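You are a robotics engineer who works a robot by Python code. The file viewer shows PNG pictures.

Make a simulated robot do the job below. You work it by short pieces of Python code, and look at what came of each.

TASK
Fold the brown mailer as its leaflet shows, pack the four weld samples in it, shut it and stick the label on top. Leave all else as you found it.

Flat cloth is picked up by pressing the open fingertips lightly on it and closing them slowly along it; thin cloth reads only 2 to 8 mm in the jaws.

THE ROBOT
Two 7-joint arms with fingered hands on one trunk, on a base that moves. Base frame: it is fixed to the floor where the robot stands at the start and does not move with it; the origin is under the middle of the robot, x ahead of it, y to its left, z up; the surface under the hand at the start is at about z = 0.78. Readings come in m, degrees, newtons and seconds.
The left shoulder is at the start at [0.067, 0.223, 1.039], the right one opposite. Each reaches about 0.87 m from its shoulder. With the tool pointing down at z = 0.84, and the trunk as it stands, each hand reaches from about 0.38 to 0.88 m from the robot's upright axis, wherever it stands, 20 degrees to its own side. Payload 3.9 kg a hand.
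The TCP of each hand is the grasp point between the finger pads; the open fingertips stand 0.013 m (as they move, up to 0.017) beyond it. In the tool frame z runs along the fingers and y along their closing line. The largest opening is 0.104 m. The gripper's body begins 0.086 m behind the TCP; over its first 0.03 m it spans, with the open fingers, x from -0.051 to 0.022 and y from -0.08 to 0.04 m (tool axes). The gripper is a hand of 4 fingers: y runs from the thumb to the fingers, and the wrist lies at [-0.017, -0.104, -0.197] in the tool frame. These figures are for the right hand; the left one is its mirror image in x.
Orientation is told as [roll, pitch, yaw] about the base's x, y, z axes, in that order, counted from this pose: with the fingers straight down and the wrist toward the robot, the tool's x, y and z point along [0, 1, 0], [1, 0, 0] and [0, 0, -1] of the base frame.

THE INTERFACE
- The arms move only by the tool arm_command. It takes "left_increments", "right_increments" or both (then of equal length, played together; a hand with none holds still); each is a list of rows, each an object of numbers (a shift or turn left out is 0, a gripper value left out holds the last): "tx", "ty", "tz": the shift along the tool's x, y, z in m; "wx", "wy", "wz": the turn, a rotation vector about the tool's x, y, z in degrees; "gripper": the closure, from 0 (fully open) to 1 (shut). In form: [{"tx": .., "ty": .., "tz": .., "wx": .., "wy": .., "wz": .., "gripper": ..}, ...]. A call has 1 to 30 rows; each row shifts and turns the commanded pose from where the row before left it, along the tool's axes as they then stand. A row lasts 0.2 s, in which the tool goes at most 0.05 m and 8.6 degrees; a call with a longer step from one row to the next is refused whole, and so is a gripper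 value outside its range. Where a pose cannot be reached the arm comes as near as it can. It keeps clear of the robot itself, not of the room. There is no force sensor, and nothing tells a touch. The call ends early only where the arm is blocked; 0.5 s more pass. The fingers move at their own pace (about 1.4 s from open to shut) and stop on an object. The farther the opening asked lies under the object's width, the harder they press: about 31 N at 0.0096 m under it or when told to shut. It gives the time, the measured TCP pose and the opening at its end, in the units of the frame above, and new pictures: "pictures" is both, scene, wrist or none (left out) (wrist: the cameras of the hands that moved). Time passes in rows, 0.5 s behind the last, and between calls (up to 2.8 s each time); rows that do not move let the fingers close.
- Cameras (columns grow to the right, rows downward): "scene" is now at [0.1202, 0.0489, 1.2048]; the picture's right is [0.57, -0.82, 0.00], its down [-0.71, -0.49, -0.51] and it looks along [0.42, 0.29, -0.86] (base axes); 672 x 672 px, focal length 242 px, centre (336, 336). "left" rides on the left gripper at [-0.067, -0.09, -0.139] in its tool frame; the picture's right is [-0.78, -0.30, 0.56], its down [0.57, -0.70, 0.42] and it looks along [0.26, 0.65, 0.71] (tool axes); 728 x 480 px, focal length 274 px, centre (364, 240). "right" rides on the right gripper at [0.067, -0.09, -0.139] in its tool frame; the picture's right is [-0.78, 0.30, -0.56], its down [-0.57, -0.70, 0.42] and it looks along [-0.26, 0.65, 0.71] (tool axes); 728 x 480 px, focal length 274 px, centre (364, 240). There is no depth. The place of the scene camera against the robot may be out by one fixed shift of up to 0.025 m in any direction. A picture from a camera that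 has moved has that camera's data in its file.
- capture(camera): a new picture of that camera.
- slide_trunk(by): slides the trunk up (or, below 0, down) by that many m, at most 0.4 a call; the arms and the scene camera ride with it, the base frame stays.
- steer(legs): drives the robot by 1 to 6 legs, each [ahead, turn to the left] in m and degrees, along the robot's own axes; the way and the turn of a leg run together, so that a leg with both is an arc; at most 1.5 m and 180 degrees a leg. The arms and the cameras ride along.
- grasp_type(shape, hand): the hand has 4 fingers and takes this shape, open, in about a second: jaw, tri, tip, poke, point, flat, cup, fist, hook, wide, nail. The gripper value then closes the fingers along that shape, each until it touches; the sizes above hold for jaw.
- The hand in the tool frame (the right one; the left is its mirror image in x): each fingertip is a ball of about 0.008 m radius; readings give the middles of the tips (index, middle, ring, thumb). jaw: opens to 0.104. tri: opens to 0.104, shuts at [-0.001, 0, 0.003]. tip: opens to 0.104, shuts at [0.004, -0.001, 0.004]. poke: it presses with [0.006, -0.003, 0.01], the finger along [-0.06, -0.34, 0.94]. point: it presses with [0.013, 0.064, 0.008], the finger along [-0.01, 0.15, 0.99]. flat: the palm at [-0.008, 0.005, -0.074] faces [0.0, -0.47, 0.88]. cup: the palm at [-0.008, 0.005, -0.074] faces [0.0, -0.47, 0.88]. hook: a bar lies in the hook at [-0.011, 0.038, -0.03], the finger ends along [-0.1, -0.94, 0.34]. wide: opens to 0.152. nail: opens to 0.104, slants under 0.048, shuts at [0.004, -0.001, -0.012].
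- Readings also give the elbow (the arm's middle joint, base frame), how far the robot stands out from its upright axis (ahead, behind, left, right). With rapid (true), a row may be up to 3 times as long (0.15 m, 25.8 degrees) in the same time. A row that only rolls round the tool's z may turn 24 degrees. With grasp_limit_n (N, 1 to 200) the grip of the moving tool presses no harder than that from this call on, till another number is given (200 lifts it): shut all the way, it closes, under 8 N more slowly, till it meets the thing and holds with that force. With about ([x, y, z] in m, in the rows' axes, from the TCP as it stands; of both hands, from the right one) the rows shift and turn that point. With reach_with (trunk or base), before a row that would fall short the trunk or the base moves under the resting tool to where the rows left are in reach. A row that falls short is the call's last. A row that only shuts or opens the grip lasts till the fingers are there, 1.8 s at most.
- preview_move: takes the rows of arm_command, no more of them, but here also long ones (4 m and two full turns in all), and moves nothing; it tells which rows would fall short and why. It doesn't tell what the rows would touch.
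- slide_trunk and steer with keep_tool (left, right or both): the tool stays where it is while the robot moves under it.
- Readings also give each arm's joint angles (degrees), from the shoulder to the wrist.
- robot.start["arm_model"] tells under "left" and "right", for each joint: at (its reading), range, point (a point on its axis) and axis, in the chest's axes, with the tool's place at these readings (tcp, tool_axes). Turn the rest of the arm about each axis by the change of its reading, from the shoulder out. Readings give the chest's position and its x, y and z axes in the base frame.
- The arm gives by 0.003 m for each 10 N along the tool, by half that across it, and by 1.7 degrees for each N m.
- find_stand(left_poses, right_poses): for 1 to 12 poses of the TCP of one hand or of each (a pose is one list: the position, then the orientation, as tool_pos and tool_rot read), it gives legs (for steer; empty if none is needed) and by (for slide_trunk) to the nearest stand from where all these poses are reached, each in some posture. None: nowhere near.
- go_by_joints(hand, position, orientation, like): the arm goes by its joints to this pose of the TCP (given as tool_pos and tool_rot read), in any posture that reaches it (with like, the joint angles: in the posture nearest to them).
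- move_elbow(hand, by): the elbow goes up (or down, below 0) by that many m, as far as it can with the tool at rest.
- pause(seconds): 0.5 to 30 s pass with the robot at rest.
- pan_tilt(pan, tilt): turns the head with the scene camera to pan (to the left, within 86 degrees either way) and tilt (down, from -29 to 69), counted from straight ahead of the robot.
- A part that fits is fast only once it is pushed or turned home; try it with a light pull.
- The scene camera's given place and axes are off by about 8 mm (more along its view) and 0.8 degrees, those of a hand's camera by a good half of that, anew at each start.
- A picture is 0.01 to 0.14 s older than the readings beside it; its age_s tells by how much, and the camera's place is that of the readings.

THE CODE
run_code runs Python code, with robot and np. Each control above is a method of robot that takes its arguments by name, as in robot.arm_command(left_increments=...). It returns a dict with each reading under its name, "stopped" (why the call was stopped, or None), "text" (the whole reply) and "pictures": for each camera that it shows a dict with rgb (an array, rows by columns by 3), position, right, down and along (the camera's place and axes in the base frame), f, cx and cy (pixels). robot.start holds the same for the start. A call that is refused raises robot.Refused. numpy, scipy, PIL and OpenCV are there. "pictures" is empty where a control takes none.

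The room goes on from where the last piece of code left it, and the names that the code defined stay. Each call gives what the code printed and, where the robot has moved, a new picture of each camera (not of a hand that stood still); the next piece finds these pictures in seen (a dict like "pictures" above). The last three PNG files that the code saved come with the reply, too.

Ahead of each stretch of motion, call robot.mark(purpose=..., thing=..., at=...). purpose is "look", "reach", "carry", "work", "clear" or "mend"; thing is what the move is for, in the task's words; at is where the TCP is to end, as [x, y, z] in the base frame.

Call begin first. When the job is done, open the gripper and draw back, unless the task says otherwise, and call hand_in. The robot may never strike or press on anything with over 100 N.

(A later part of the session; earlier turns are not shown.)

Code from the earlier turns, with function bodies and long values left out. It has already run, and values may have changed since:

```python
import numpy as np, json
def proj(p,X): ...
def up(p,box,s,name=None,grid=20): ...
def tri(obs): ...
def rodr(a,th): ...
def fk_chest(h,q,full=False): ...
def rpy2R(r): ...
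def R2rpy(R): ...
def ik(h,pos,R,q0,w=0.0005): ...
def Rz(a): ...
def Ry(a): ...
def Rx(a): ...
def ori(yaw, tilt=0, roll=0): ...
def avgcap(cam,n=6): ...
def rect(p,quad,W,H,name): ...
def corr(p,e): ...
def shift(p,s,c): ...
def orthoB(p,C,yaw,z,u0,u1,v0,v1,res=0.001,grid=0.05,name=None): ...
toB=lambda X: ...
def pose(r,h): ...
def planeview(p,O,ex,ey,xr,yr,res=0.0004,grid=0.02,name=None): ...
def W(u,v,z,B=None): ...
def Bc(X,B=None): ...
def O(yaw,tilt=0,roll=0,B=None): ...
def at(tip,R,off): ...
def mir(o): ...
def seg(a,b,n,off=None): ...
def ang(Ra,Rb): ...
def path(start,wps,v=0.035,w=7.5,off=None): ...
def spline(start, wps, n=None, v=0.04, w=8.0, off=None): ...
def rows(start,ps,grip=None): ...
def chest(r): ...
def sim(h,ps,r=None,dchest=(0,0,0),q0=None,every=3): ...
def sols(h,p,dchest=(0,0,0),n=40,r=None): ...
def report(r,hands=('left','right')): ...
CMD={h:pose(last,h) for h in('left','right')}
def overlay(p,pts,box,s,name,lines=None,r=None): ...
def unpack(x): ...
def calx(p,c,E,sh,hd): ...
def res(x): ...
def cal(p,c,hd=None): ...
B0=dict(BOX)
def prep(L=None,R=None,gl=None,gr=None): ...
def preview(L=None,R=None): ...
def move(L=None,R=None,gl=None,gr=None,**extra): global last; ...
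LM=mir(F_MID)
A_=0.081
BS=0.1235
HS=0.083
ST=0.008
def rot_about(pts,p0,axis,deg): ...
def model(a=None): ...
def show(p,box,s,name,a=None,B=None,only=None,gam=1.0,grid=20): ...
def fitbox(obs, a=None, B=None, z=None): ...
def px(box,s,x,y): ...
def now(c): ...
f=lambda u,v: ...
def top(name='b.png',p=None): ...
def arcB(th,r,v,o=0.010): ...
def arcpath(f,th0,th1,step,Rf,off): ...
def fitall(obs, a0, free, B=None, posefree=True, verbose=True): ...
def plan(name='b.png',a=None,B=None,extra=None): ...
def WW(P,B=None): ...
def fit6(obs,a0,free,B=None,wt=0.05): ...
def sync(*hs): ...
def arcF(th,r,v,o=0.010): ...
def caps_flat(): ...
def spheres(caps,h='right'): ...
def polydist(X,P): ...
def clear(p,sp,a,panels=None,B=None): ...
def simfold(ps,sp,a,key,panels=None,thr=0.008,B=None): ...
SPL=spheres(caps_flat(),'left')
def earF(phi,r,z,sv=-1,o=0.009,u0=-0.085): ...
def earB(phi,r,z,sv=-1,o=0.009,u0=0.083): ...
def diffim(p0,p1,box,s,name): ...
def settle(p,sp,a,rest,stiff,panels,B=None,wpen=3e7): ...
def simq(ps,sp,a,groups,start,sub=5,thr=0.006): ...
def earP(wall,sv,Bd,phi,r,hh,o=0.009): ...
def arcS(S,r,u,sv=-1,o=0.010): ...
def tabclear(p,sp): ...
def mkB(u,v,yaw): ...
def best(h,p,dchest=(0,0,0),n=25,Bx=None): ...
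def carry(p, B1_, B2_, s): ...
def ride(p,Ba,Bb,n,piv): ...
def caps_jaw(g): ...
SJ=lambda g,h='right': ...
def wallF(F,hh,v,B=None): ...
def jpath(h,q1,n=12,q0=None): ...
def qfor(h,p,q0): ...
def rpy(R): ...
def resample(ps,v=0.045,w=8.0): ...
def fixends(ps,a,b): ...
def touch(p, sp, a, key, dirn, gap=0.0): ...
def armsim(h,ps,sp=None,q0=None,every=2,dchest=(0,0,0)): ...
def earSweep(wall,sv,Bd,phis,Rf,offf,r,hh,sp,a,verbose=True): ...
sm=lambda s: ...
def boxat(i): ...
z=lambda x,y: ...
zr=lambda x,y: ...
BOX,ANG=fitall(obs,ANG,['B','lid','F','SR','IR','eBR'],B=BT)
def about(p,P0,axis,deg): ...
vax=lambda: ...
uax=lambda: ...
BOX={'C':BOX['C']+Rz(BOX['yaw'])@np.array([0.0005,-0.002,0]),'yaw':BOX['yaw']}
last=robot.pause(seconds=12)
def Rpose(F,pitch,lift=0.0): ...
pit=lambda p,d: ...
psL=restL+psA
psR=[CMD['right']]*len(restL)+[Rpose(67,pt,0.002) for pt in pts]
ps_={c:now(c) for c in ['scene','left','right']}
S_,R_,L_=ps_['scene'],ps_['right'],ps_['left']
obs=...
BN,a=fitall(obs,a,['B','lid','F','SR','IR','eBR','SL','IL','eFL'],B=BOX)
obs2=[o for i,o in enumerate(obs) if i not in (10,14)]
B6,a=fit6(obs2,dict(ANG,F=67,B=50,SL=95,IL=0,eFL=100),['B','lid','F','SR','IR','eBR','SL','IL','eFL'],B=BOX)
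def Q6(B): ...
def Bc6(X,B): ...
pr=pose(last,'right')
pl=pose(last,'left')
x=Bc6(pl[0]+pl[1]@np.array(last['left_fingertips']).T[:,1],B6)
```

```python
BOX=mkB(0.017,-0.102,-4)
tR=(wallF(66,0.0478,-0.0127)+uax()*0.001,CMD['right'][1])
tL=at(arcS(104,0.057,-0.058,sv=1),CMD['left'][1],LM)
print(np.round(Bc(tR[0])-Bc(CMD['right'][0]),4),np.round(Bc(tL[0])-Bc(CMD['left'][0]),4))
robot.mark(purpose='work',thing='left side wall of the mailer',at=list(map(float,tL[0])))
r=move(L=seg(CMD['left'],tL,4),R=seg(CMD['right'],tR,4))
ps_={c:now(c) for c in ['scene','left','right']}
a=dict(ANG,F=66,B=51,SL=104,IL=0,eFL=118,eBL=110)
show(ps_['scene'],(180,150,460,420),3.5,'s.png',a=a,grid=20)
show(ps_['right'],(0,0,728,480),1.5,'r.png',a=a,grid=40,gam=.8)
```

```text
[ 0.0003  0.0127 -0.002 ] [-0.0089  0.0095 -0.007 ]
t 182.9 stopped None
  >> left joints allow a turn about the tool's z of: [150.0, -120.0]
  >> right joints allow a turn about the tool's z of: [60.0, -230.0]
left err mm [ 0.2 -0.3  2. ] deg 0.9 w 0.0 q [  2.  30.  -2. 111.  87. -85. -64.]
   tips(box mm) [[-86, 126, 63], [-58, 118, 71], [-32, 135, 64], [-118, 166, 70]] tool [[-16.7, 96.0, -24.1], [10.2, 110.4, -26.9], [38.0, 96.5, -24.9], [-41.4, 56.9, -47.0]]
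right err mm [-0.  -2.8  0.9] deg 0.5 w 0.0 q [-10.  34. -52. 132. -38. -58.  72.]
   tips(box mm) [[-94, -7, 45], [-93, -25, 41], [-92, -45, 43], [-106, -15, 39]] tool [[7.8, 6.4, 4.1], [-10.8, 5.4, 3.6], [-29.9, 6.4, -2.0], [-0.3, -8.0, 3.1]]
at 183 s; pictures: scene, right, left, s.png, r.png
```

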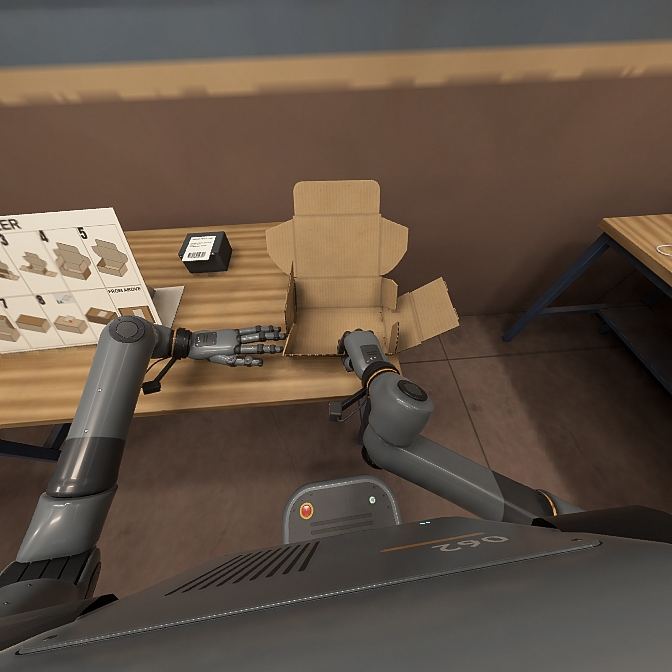

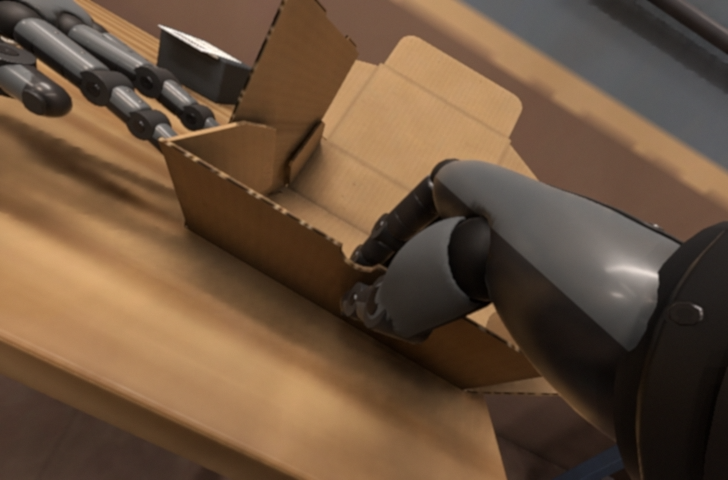

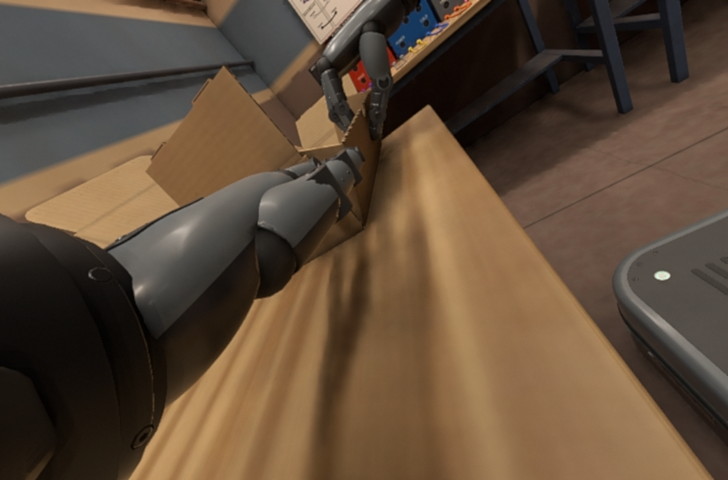

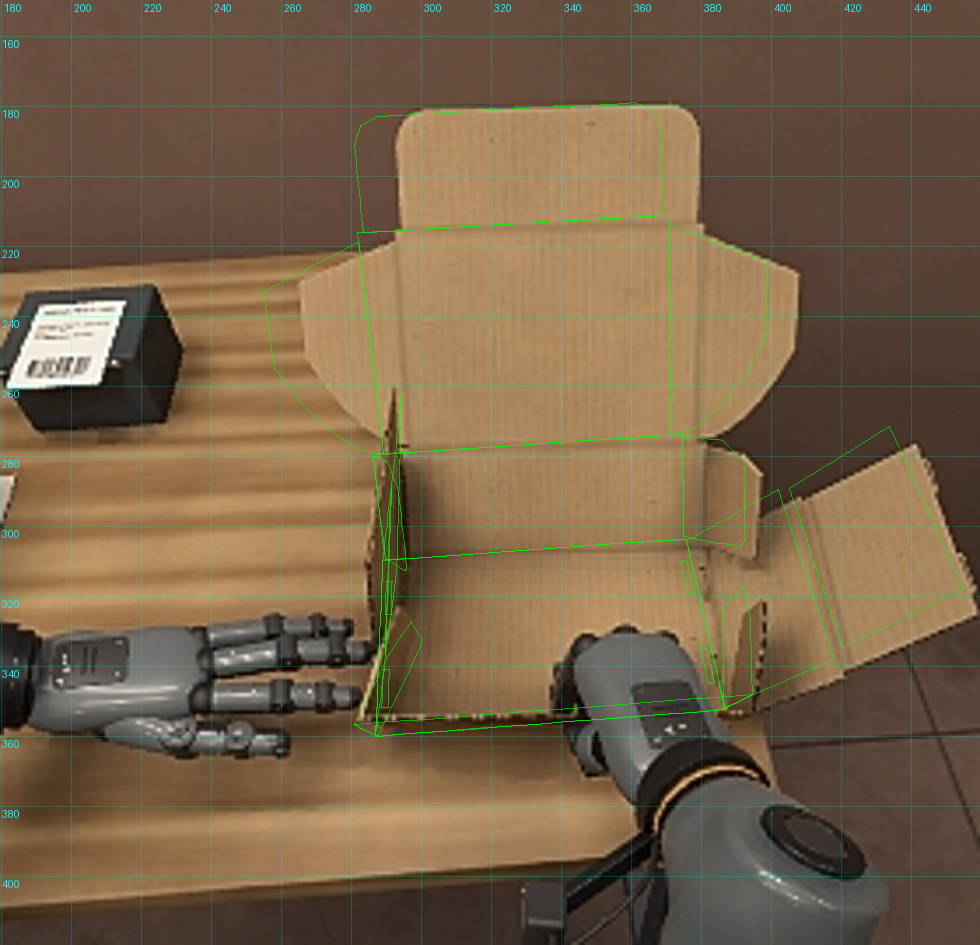

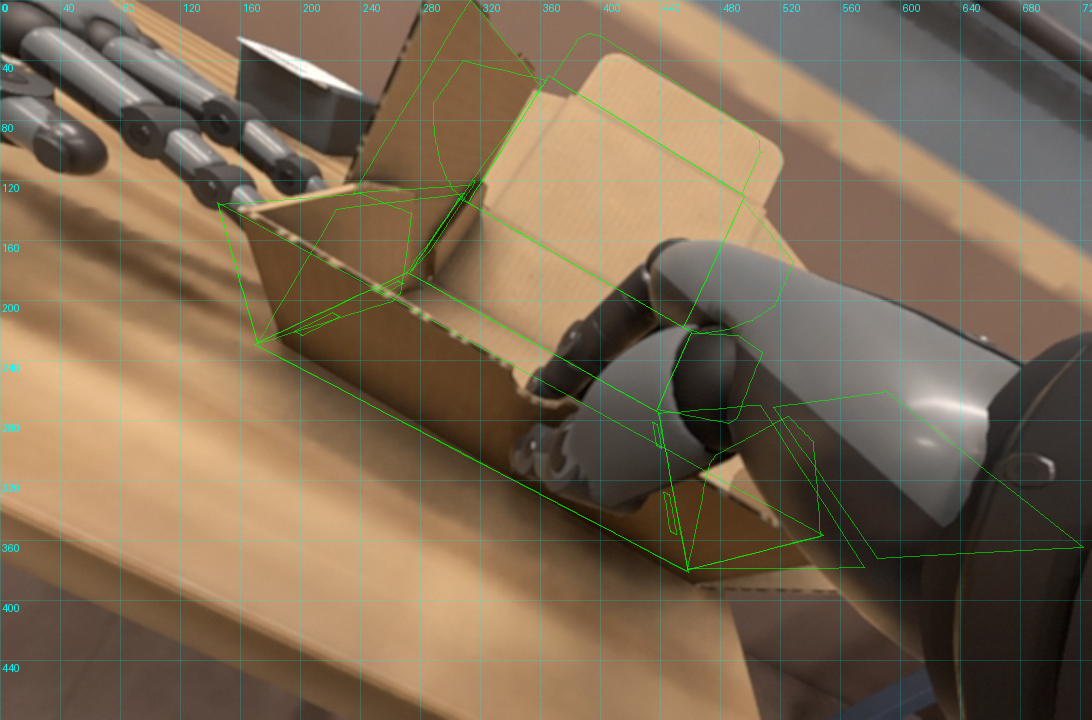

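```python
last=robot.pause(seconds=25); report(last)
ps_={c:now(c) for c in ['scene','left','right']}
up(ps_['scene'],(250,170,470,380),4.5,'s.png')
up(ps_['right'],(100,0,600,420),2.2,'r.png',grid=40)
up(ps_['left'],(100,30,460,290),2.8,'l.png',grid=40)
```

```text
t 207.9 stopped None
left err mm [-0.7  1.9 -0.5] deg 0.7 w 0.0 q [  2.  30.  -2. 111.  86. -85. -64.]
   tips(box mm) [[-87, 128, 61], [-59, 122, 63], [-33, 137, 61], [-119, 168, 68]] tool [[-16.7, 96.0, -24.1], [10.2, 106.8, -22.7], [38.0, 96.5, -24.9], [-41.4, 56.9, -47.0]]
right err mm [-1.6 -2.6  1.2] deg 0.4 w 0.0 q [-10.  34. -52. 132. -38. -58.  72.]
   tips(box mm) [[-96, -7, 45], [-94, -25, 42], [-93, -45, 43], [-108, -15, 39]] tool [[7.8, 6.4, 4.1], [-10.8, 5.4, 3.6], [-29.9, 6.4, -2.0], [-0.1, -7.7, 3.5]]
at 208 s; pictures: scene, s.png, r.png, l.png
```

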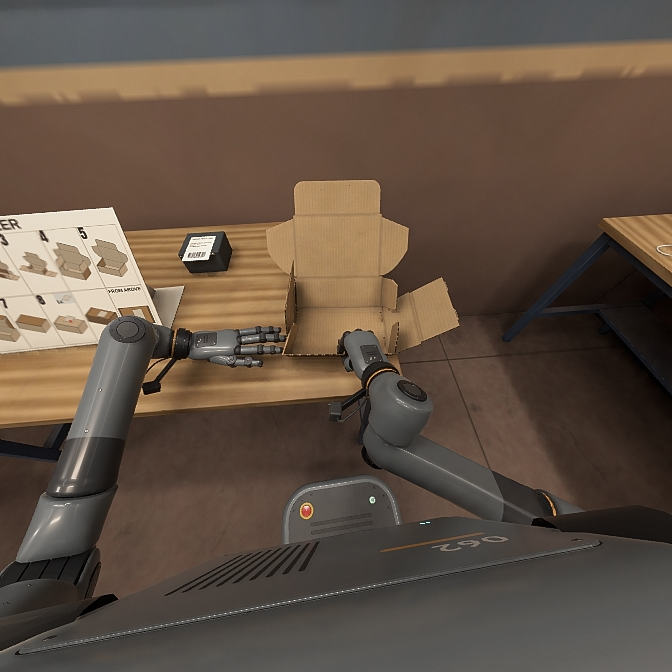

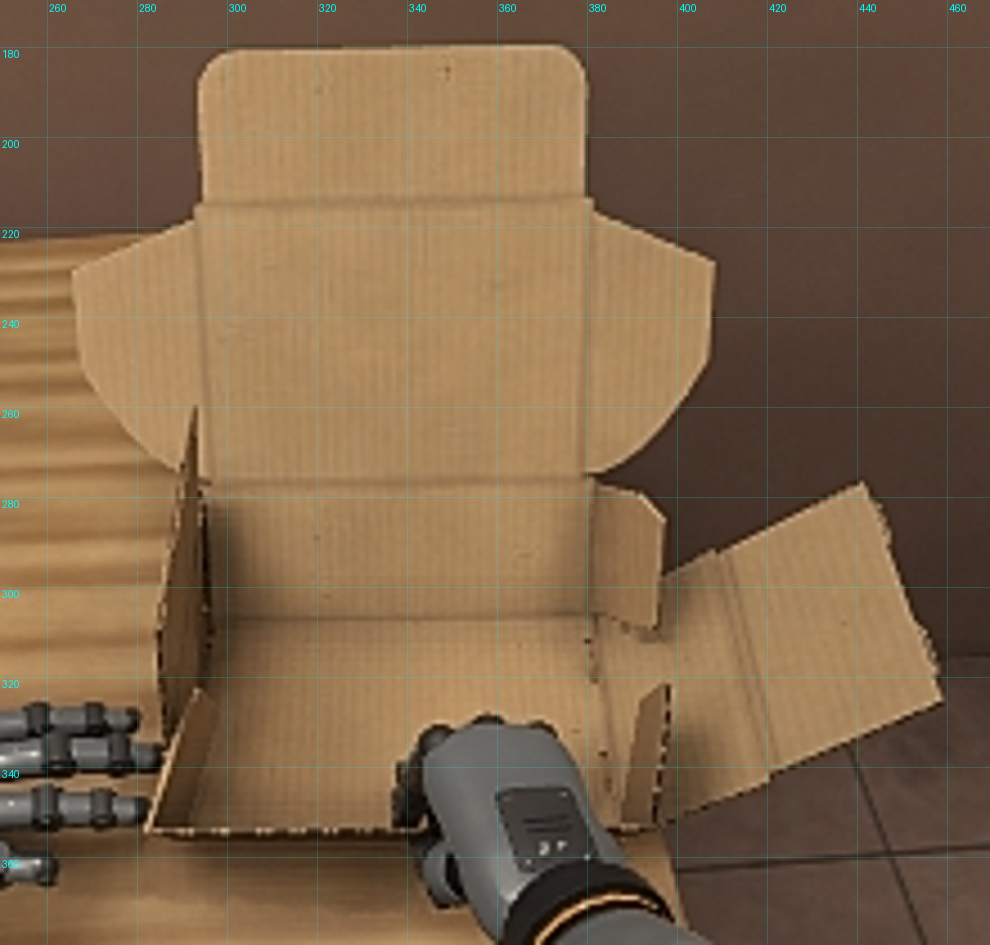

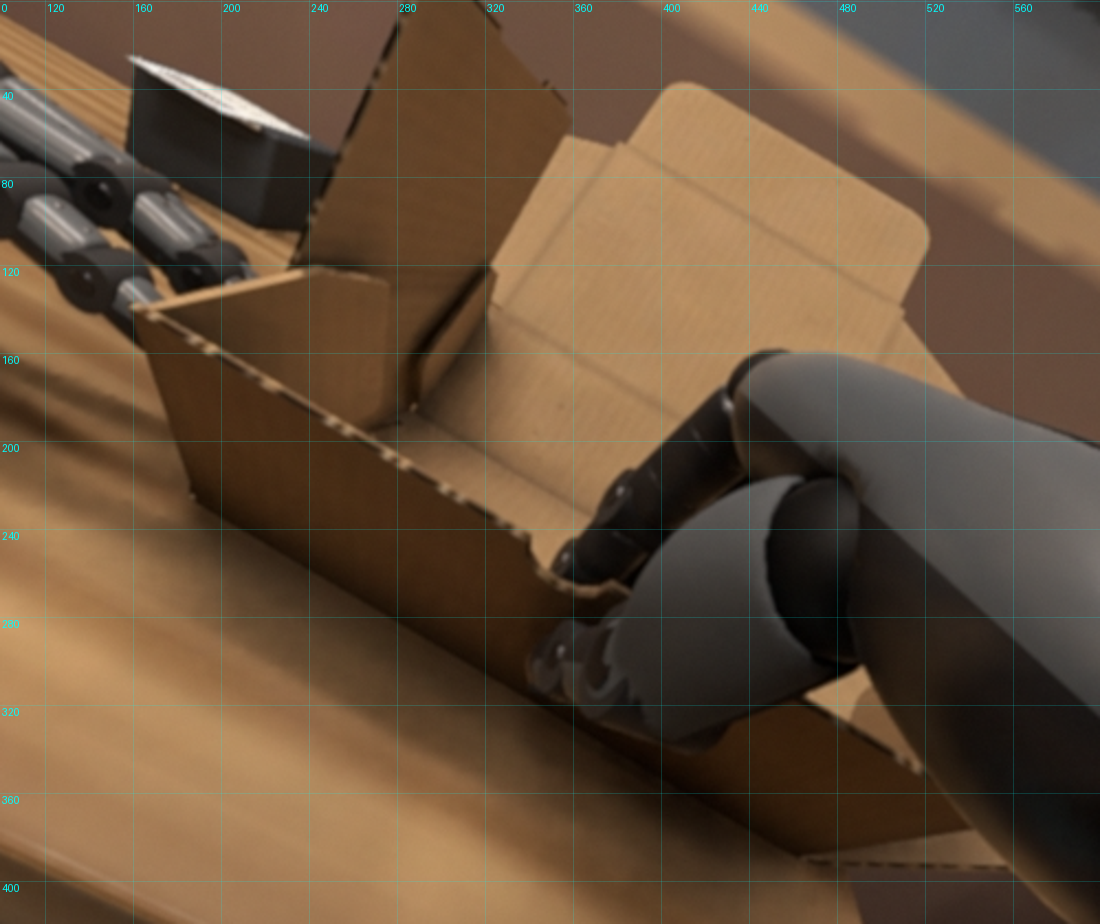

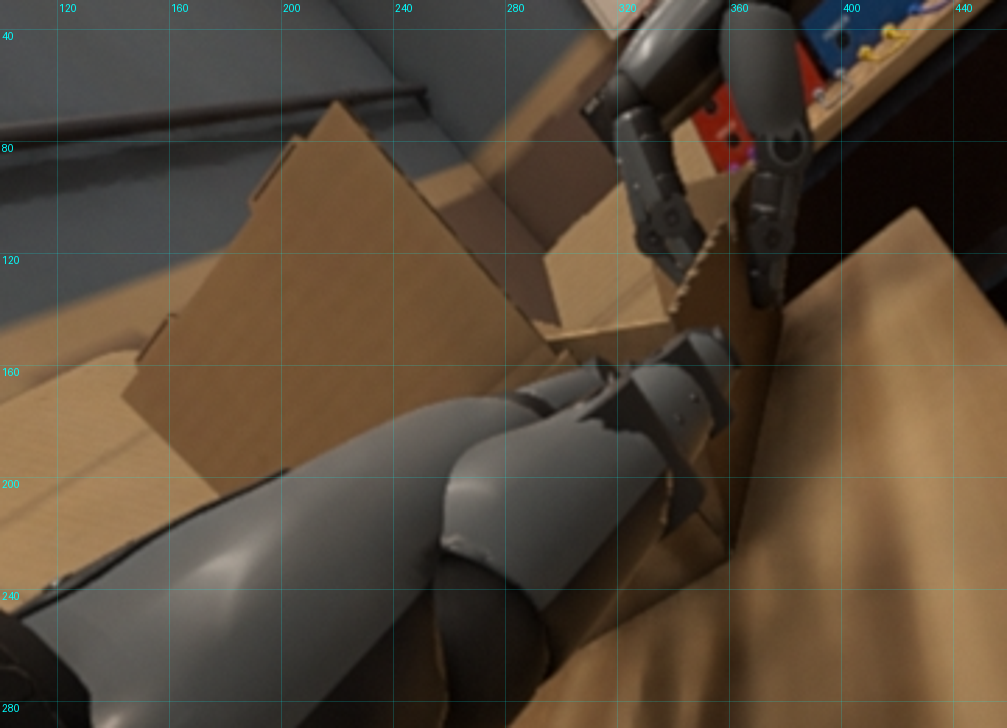

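```python
S_,R_,L_=ps_['scene'],ps_['right'],ps_['left']
def Z(x0,y0,s): return lambda x,y:(x0+x/s-.5,y0+y/s-.5)
zs=Z(250,170,4.5); zr=Z(100,0,2.2); zl=Z(100,30,2.8)
obs=[(S_,zs(195,205),'lid',2),(S_,zs(593,199),'lid',1),(S_,zs(71,270),'dL',5),(S_,zs(715,262),'dR',5),(S_,zs(862,482),'IR',2),(S_,zs(943,701),'IR',1),(S_,zs(768,782),'SR',1),(S_,zs(665,520),'eBR',3),
(S_,zs(147,831),'F',2),(S_,zs(660,826),'F',1),(S_,zs(595,614),'base',1),(S_,zs(195,405),'IL',2),(S_,zs(668,685),'eFR',3),(S_,zs(198,688),'eFL',3),
(R_,zr(133,308),'F',2),(R_,zr(195,503),'base',3),(R_,zr(800,855),'base',0),(R_,zr(413,408),'base',2),(R_,zr(573,115),'IL',2),(R_,zr(389,283),'eFL',3),
(L_,zl(337,100),'IL',1),(L_,zl(121,397),'IL',2),(L_,zl(730,560),'base',3),(L_,zl(565,351),'SL',1)]
fr=['B','lid','F','SR','IR','eBR','eFR','SL','IL','eFL']
B6,a=fit6(obs,dict(ANG,F=64,B=50,SL=97,IL=0,eFL=105),fr,B=BOX)
BN,a=fitall(obs,a,fr,B=BOX)
x=Bc(pose(last,'right')[0],BN); print('pinch',np.round(x,4),'hh',np.hypot(x[0]+A_,x[2]),'F',np.degrees(np.arctan2(x[2],-(x[0]+A_))))
```

```text
box in B0 [ 0.0196 -0.1119  0.    ] -7.64 pitch -0.2 roll 0.8 {'B': 53.9, 'lid': -8.3, 'F': 61.9, 'SR': 35.0, 'IR': 9.6, 'eBR': 69.0, 'eFR': 81.0, 'SL': 99.1, 'IL': -3.7, 'eFL': 106.1} res [ 0.5 -1.  -1.1 -0.5  0.7 -0.8 -0.8 -0.4  0.4 -0.   0.5 -0.8  1.4 -0.6
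  0.   0.4  0.4  0.3  0.3 -0.2 -0.8 -1.2 -0.1 -1.9  0.2 -1.2  0.4  0.3
  0.2  0.4 -0.5 -2.7  0.2  2.  -1.1 -0.7  1.8  0.1 -1.4  1.3 -0.8  0.4
 -0.7  0.5  1.2 -1.1  1.3  1.7]
box in B0 [ 0.0188 -0.1122  0.    ] -7.96 {'B': np.float64(54.0), 'lid': np.float64(-7.6), 'F': np.float64(62.7), 'SR': np.float64(34.1), 'IR': np.float64(11.1), 'eBR': np.float64(69.0), 'eFR': np.float64(80.3), 'SL': np.float64(98.9), 'IL': np.float64(-2.8), 'eFL': np.float64(106.1)} res [ 0.2 -0.4 -1.2 -0.8  0.6  0.1 -0.5 -0.9  0.8 -0.4  0.7 -1.   1.8 -0.4
  0.   0.3 -0.1 -0.  -0.  -0.7 -0.4 -1.2 -0.3 -1.3  0.2 -1.6  0.1  0.3
 -0.2  0.3 -1.  -1.2  1.9  2.2 -1.1  1.   0.5  1.7 -2.5  2.7 -0.7  2.5
  0.2  2.3  2.1 -0.1  1.7  3.5]
pinch [-0.1039 -0.0125  0.0449] hh 0.05042209807248942 F 62.9641083117276
at 208 s; pictures: none, as the robot has not moved
```

```python
BOX=BN; ANG=dict(a,eBL=100,SR=37,IR=5,B=52,lid=-3)
x=Bc(pose(last,'left')[0]+pose(last,'left')[1]@np.array(last['left_fingertips'][1])); print(np.round(x,4))
p0=(pose(last,'right')[0],CMD['right'][1])
ds=[0,5,11,17,23,28]
psR=[about(p0,W(-A_,0,0),vax(),d) for d in ds]
psR=[(p[0]+np.array([0,0,dz]),p[1]) for p,dz in zip(psR,[0,0,-0.0003,-0.0006,-0.0012,-0.0018])]
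psL=[at(arcS(S,0.060,x[0],sv=1),CMD['left'][1],LM) for S in (95,90,88,87,87,87)]
print([np.round(Bc(p[0]+p[1]@LM),4) for p in [CMD['left']]+psL[:1]])
armsim('right',psR)
robot.mark(purpose='work',thing='front wall of the mailer',at=list(map(float,psR[-1][0])))
r=move(L=psL,R=psR)
ps_={c:now(c) for c in ['scene','left','right']}
a=dict(ANG,F=90,SL=88,eFL=90,eBL=88)
show(ps_['scene'],(250,170,470,380),4.5,'s.png',a=a,grid=20)
show(ps_['right'],(100,0,600,420),2.2,'r.png',a=a,grid=40,gam=.8)
```

```text
[-0.0704  0.1274  0.0632]
[array([-0.0693,  0.125 ,  0.0577]), array([-0.0704,  0.1282,  0.0606])]
right 0 [-11, 35, -52, 132, -38, -58, 73] err 0.0 margin 12 wrist [-0.26 -0.16  0.17] leaf 572
right 2 [-4, 33, -49, 135, -19, -69, 66] err 0.0 margin 9 wrist [-0.22 -0.17  0.21] leaf 566
right 4 [3, 30, -43, 135, 0, -81, 61] err 0.0 margin 9 wrist [-0.18 -0.18  0.23] leaf 556
right 5 [6, 28, -40, 133, 7, -85, 60] err 0.0 margin 11 wrist [-0.16 -0.18  0.24] leaf 551
t 210.3 stopped None
  >> left joints allow a turn about the tool's z of: [140.0, -130.0]
  >> right joints allow a turn about the tool's z of: [40.0, -250.0]
left err mm [-0.9 -0.6 -0.7] deg 0.7 w 0.0 q [  2.  31.  -1. 110.  87. -86. -64.]
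   tips(box mm) [[-100, 140, 62], [-71, 137, 58], [-47, 153, 62], [-135, 178, 69]] tool [[-16.7, 96.0, -24.1], [11.6, 104.0, -16.7], [38.0, 96.5, -24.9], [-41.4, 56.9, -47.0]]
right err mm [ 0.3 -1.8  2. ] deg 0.7 w 0.0 q [  6.  28. -40. 133.   7. -86.  60.]
   tips(box mm) [[-74, -5, 48], [-74, -23, 43], [-71, -43, 44], [-88, -14, 48]] tool [[7.8, 6.4, 4.1], [-11.3, 5.3, 4.6], [-29.9, 6.4, -2.0], [-0.1, -7.7, 3.5]]
at 210 s; pictures: scene, right, left, s.png, r.png
```

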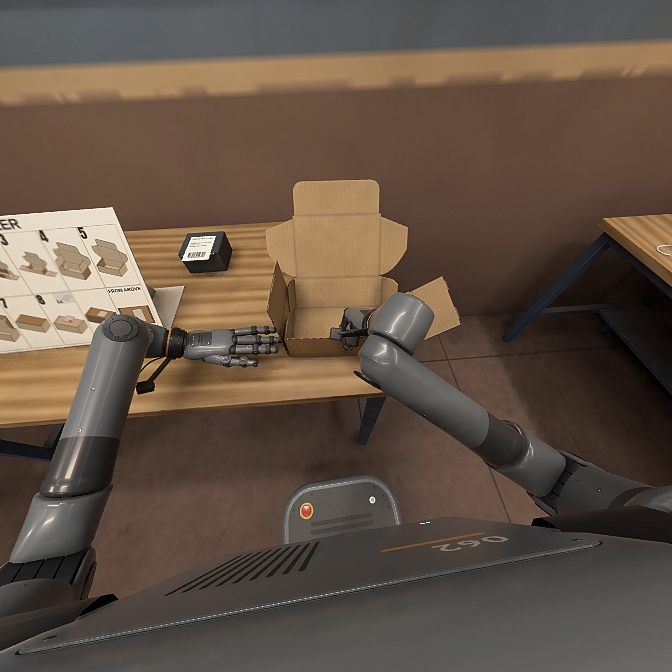

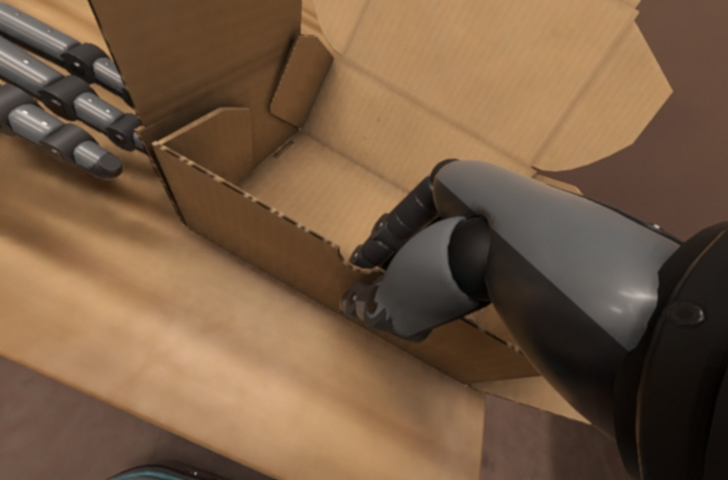

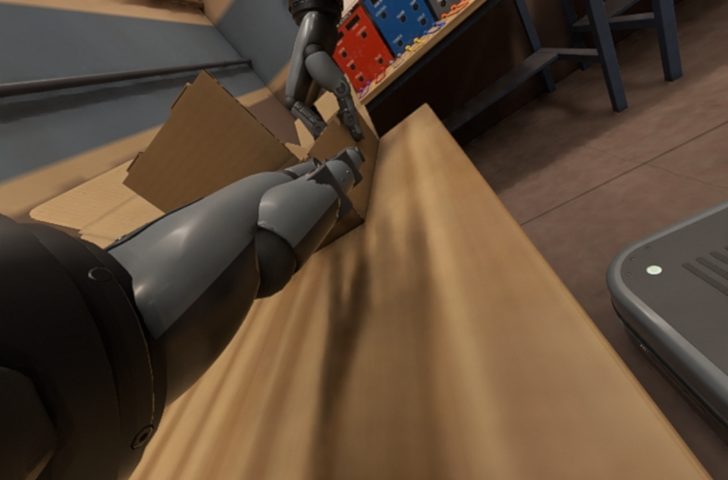

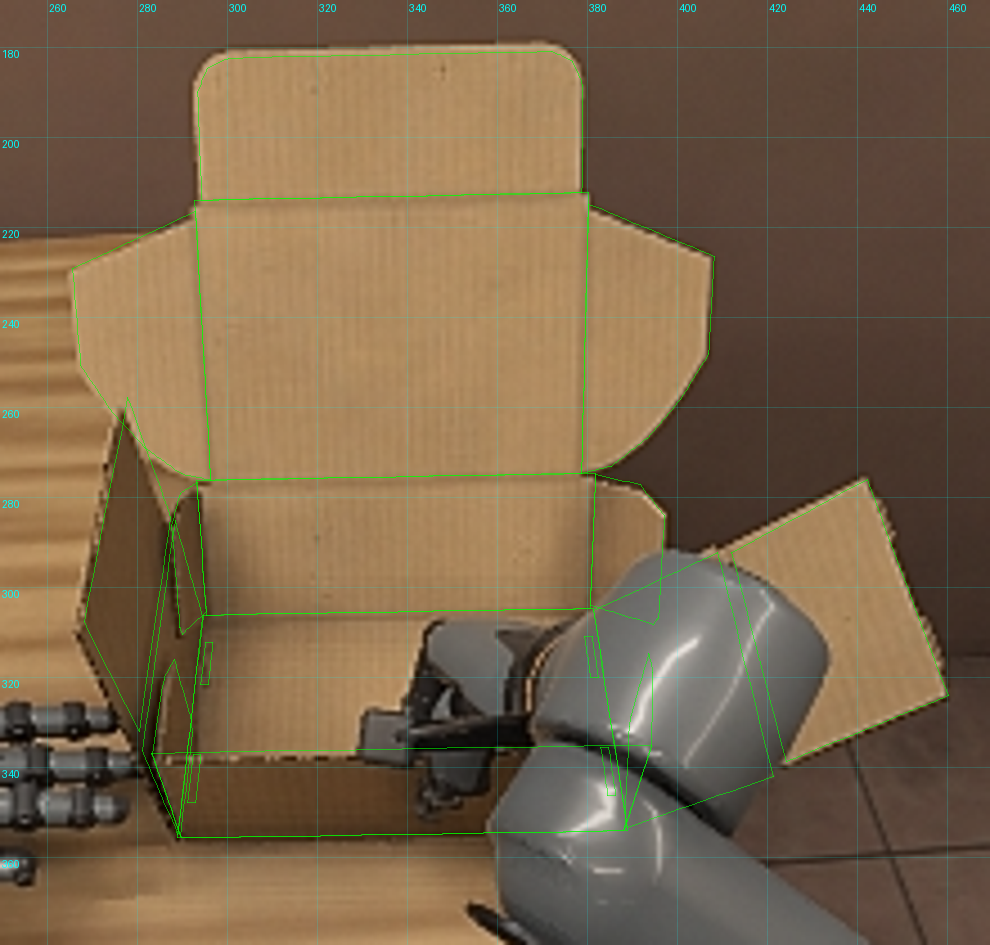

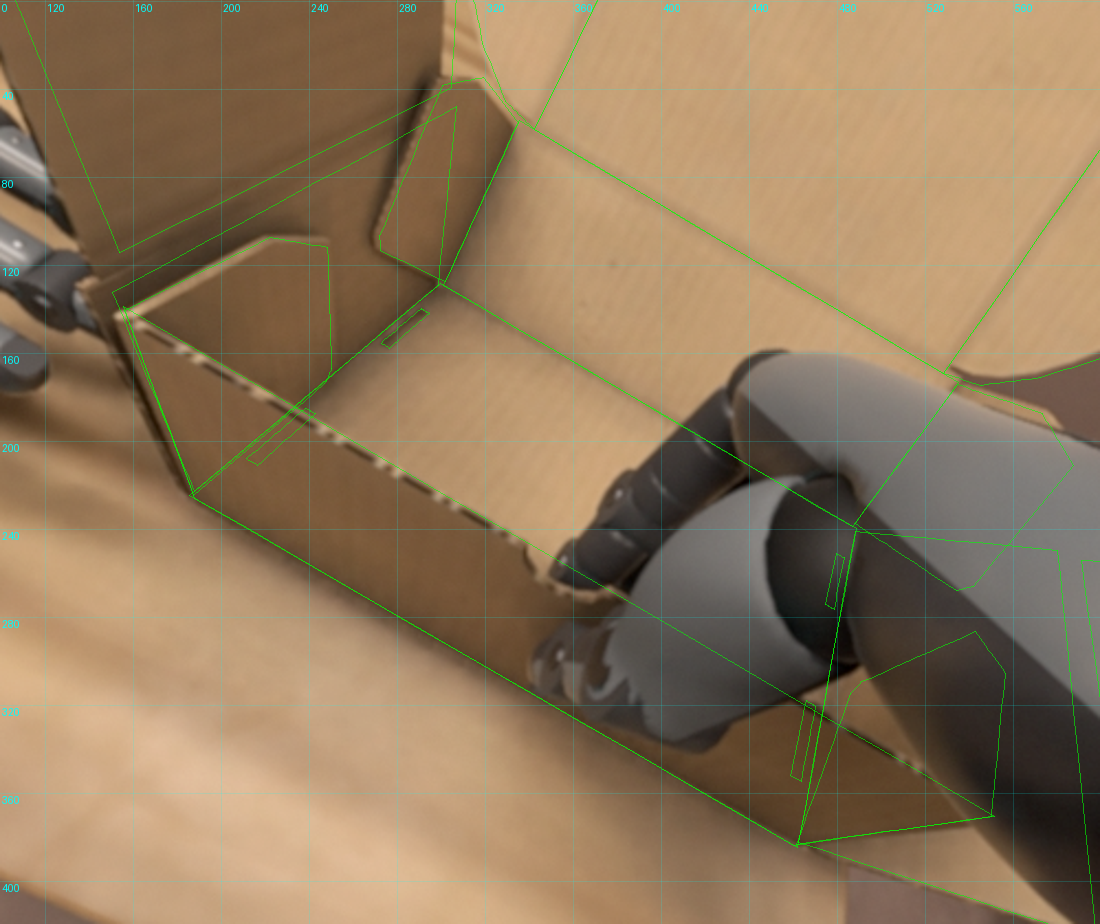

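```python
last=robot.pause(seconds=25)
def tipJ(g,h,which='f'):
    t=(np.array([-.011,.06,.004])*(1-g)+g*np.array([-.011,.008,.004])) if which=='f' else (np.array([0,-.06,.001])*(1-g)+g*np.array([0,-.009,.003]))
    return t*[-1,1,1] if h=='left' else t
def innerP(S,psi,rho,o=0.0092):
    # (s outward, z) of the finger's centre on the inner wall's outer face
    d=lambda a:np.array([np.cos(np.radians(a)),np.sin(np.radians(a))])
    return HS*d(S)+ST*d(S+psi/2)+rho*d(S+psi)+o*d(S+psi-90)
def rollpose(h,S,psi,rho,tilt,g,yaw,u=0.0):
    sv=1 if h=='left' else -1; s,z_=innerP(S,psi,rho)
    return at(W(u,sv*(BS+s),z_),O(-sv*yaw,tilt,0),tipJ(g,h))
def rollplan(h,psis,rho=0.048,zt_=0.036,u=0.0,S=90,th_s=0.0098,yaw0=80):
    out=[]
    for psi in psis:
        s,z_=innerP(S,psi,rho); dv=np.array([th_s-s,z_-zt_]); d=np.hypot(*dv); tl=np.degrees(np.arctan2(dv[1],dv[0]))
        tmax=40+6*sm(psi/60)
        if tl>tmax: tl=tmax; d=min(d,0.094)
        g=float(np.clip(1-(d-0.017)/0.103,0.25,1))
        out.append((rollpose(h,S,psi,rho,tl+np.degrees(np.arctan2(0.002,d))*0,g,yaw0+(90-yaw0)*sm(psi/110),u),g,tl,psi))
    return out
plan_=rollplan('left',np.arange(0,181,12))
for p,g,tl,psi in plan_:
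    a=dict(ANG,F=88,B=90,lid=0,SL=90,IL=psi,eFL=90,eBL=90,eBR=90); sp=SJ(g,'left'); c=clear(p,sp,a)
    print(psi,round(tl),round(g,2),'thumb',np.round(Bc(p[0]+p[1]@tipJ(g,'left','t'))*1000),{k:(int(round(d*1000)),str(w)) for k,(d,w) in c.items() if d<0.012},tabclear(p,sp))
armsim('left',[x[0] for x in plan_],SJ(0.3,'left'),every=3)
```

```text
0 40 0.25 thumb [-24. 203.  80.] {'IL': (-3, 'idx')} (74, 'th')
12 41 0.25 thumb [-23. 192.  81.] {'IL': (-2, 'idx')} (74, 'th')
24 42 0.25 thumb [-22. 180.  77.] {'IL': (-2, 'idx')} (71, 'th')
36 44 0.25 thumb [-20. 168.  71.] {'IL': (-1, 'idx')} (65, 'th')
48 45 0.25 thumb [-18. 157.  64.] {'IL': (-1, 'idx')} (58, 'th')
60 46 0.25 thumb [-16. 149.  56.] {'IL': (0, 'idx')} (50, 'th')
72 46 0.25 thumb [-14. 142.  47.] {'eFL': (12, 'th'), 'SL': (10, 'th'), 'IL': (0, 'idx')} (41, 'th')
84 46 0.28 thumb [-13. 136.  39.] {'eFL': (6, 'th'), 'SL': (4, 'th'), 'IL': (0, 'mid')} (33, 'th')
96 41 0.33 thumb [-12. 135.  38.] {'eFL': (4, 'th'), 'SL': (2, 'th'), 'IL': (0, 'idx')} (31, 'th')
108 35 0.4 thumb [-11. 135.  38.] {'eFL': (4, 'th'), 'SL': (2, 'th'), 'IL': (0, 'idx')} (31, 'th')
120 29 0.47 thumb [-11. 134.  38.] {'eFL': (4, 'th'), 'SL': (2, 'th'), 'IL': (0, 'idx')} (31, 'th')
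132 23 0.54 thumb [-11. 134.  38.] {'eFL': (4, 'th'), 'SL': (2, 'th'), 'IL': (0, 'idx')} (31, 'th')
144 17 0.63 thumb [-11. 134.  38.] {'eFL': (3, 'th'), 'SL': (1, 'th'), 'IL': (0, 'idx')} (31, 'th')
156 11 0.72 thumb [-11. 134.  38.] {'eFL': (3, 'th'), 'SL': (1, 'th'), 'IL': (0, 'idx')} (31, 'th')
168 4 0.81 thumb [-11. 133.  37.] {'eFL': (3, 'th'), 'SL': (1, 'th'), 'IL': (0, 'idx')} (31, 'th')
180 -2 0.9 thumb [-11. 133.  37.] {'eFL': (3, 'th'), 'eBL': (6, 'ring'), 'SL': (1, 'th'), 'IL': (0, 'idx')} (29, 'mid')
left 0 [19, 24, 3, 98, 100, -88, -62] err 0.0 margin 27 wrist [0.03 0.26 0.2 ] leaf 89
left 3 [20, 20, 1, 96, 101, -87, -65] err 0.0 margin 28 wrist [0.04 0.24 0.17] leaf 95
left 6 [23, 18, -2, 88, 102, -89, -70] err 0.0 margin 26 wrist [0.06 0.21 0.14] leaf 95
left 9 [25, 20, -8, 89, 95, -89, -68] err 0.0 margin 26 wrist [0.07 0.19 0.16] leaf 118
left 12 [28, 23, -16, 95, 82, -89, -60] err 0.0 margin 26 wrist [0.06 0.15 0.21] leaf 162
left 15 [33, 26, -26, 98, 69, -92, -51] err 0.0 margin 23 wrist [0.05 0.1  0.24] leaf 212
at 235 s; pictures: scene
```

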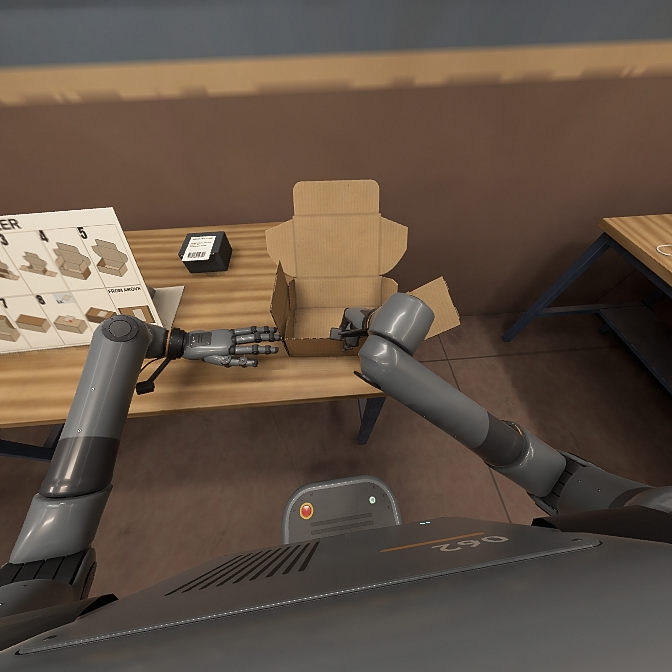

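```python
ANG.update(F=89,SL=46,IL=0,eFL=88,eBL=72)
wps=[at(W(-0.066,BS+0.04,0.05),O(-76,22,0),LM),at(W(-0.055,BS+0.085,0.055),O(-72,21,0),LM),at(W(-0.035,BS+0.122,0.092),O(-68,20,0),LM)]
psL=spline(CMD['left'],wps,v=0.022,off=LM)
for p in psL:
    c=clear(p,SPL,ANG); print(np.round(Bc(p[0]+p[1]@LM)*1000),{k:(int(d*1000),str(w)) for k,(d,w) in c.items() if d<0.02},tabclear(p,SPL))
c=clear(psL[-1],SJ(0,'left'),ANG); print({k:(int(d*1000),str(w)) for k,(d,w) in c.items() if d<0.04},tabclear(psL[-1],SJ(0,'left')))
ps2=[rollpose('left',S,0,0.05,tl,0.25,yw) for S,tl,yw in ((40,28,70),(50,34,73),(61,38,76),(72,40,78))]
for p,S in zip(ps2,(46,50,61,72)):
    sp=SJ(0.25,'left'); c=clear(p,sp,dict(ANG,SL=S)); print({k:(int(d*1000),str(w)) for k,(d,w) in c.items() if d<0.02},tabclear(p,sp))
armsim('left',psL+ps2,SPL)
```

```text
[-68. 154.  52.] {'SL': (-8, 'mid'), 'IL': (-1, 'mid')} (46, 'mid')
[-64. 172.  50.] {'SL': (-8, 'mid'), 'IL': (2, 'mid')} (45, 'mid')
[-60. 191.  52.] {'SL': (2, 'mid'), 'IL': (3, 'mid')} (47, 'mid')
[-55. 209.  55.] {'SL': (18, 'mid'), 'IL': (13, 'mid')} (50, 'mid')
[-49. 224.  64.] {'IL': (18, 'mid')} (58, 'mid')
[-42. 236.  77.] {'IL': (17, 'idx')} (72, 'mid')
[-35. 245.  92.] {'IL': (13, 'idx')} (87, 'mid')
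{'IL': (39, 'idx2')} (12, 'th')
{'IL': (-7, 'idx2')} (35, 'th')
{'IL': (-9, 'mid2')} (45, 'th')
{'IL': (-9, 'idx')} (56, 'th')
{'IL': (-4, 'idx')} (66, 'th')
left 0 [2, 31, 1, 108, 88, -86, -67] err 0.0 margin 29 wrist [-0.05  0.31  0.14] leaf 117
left 2 [2, 33, 4, 105, 90, -87, -68] err 0.0 margin 28 wrist [-0.05  0.34  0.14] leaf 114
left 4 [3, 35, 7, 103, 91, -88, -67] err 0.0 margin 27 wrist [-0.04  0.37  0.16] leaf 114
left 6 [5, 37, 10, 104, 92, -89, -63] err 0.0 margin 26 wrist [-0.04  0.39  0.19] leaf 115
left 8 [16, 30, 8, 95, 98, -89, -65] err 0.0 margin 26 wrist [0.02 0.34 0.18] leaf 77
left 10 [18, 26, 6, 95, 102, -90, -64] err 0.0 margin 25 wrist [0.03 0.31 0.19] leaf 71
at 235 s; pictures: none, as the robot has not moved
```

```python
def nrm(S,sv): 
    t=np.radians(S); return Rz(BOX['yaw'])@np.array([0,-sv*np.sin(t),np.cos(t)])
sp=SJ(0.25,'left')
ps2=[touch(rollpose('left',S,0,0.05,tl,0.25,yw),sp,dict(ANG,SL=S),'IL',nrm(S,1)) for S,tl,yw in ((44,27,70),(54,33,73),(63,37,76),(73,40,78))]
robot.mark(purpose='reach',thing='left inner wall of the mailer',at=list(map(float,ps2[-1][0])))
r=move(L=psL)
pA={c:now(c) for c in ['scene','right']}
last=robot.grasp_type(shape='jaw',hand='left')
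r=move(L=spline(CMD['left'],ps2,v=0.02),gl=0.25)
ps_={c:now(c) for c in ['scene','left','right']}
show(pA['right'],(0,0,600,420),1.7,'r0.png',a=dict(ANG,SL=50),grid=40,gam=.8)
a=dict(ANG,SL=72,IL=2)
show(ps_['scene'],(200,170,470,380),3.7,'s.png',a=a,grid=20)
show(ps_['right'],(0,0,600,420),1.7,'r.png',a=a,grid=40,gam=.8)
```

```text
t 237.2 stopped None
  >> left joints allow a turn about the tool's z of: [130.0, -160.0]
left err mm [-1.1 -0.9 -1.3] deg 0.7 w 0.0 q [  5.  37.  10. 103.  92. -89. -64.]
   tips(box mm) [[-66, 244, 94], [-36, 244, 92], [-15, 264, 94], [-105, 277, 102]] tool [[-16.7, 96.0, -24.1], [10.8, 106.4, -19.0], [38.0, 96.5, -24.9], [-41.4, 56.9, -47.0]]
right err mm [ 0.4 -1.9  2. ] deg 0.6 w 0.0 q [  5.  28. -40. 133.   7. -86.  60.]
   tips(box mm) [[-74, -5, 48], [-73, -23, 44], [-71, -43, 44], [-88, -14, 48]] tool [[7.8, 6.4, 4.1], [-10.7, 6.0, 3.8], [-29.9, 6.4, -2.0], [-0.1, -7.7, 3.5]]
t 240.4 stopped None
  >> left joints allow a turn about the tool's z of: [120.0, -210.0]
left err mm [ 0.8 -0.4 -0.5] deg 0.4 w 0.0767 q [ 18.  27.   6.  94. 102. -90. -65.]
   tips(box mm) [[-21, 173, 130], [0, 178, 130], [23, 185, 133], [-25, 246, 71]] tool [[-11.1, 46.9, 3.8], [10.6, 46.3, 4.4], [34.1, 46.9, 0.0], [0.3, -46.7, 3.2]]
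right err mm [ 0.3 -1.9  2. ] deg 0.4 w 0.0 q [  5.  28. -40. 133.   7. -86.  60.]
   tips(box mm) [[-74, -5, 48], [-73, -23, 44], [-71, -43, 44], [-88, -14, 48]] tool [[7.8, 6.4, 4.1], [-10.7, 6.0, 3.8], [-29.9, 6.4, -2.0], [-0.1, -7.7, 3.5]]
at 240 s; pictures: scene, left, r0.png, s.png, r.png
```

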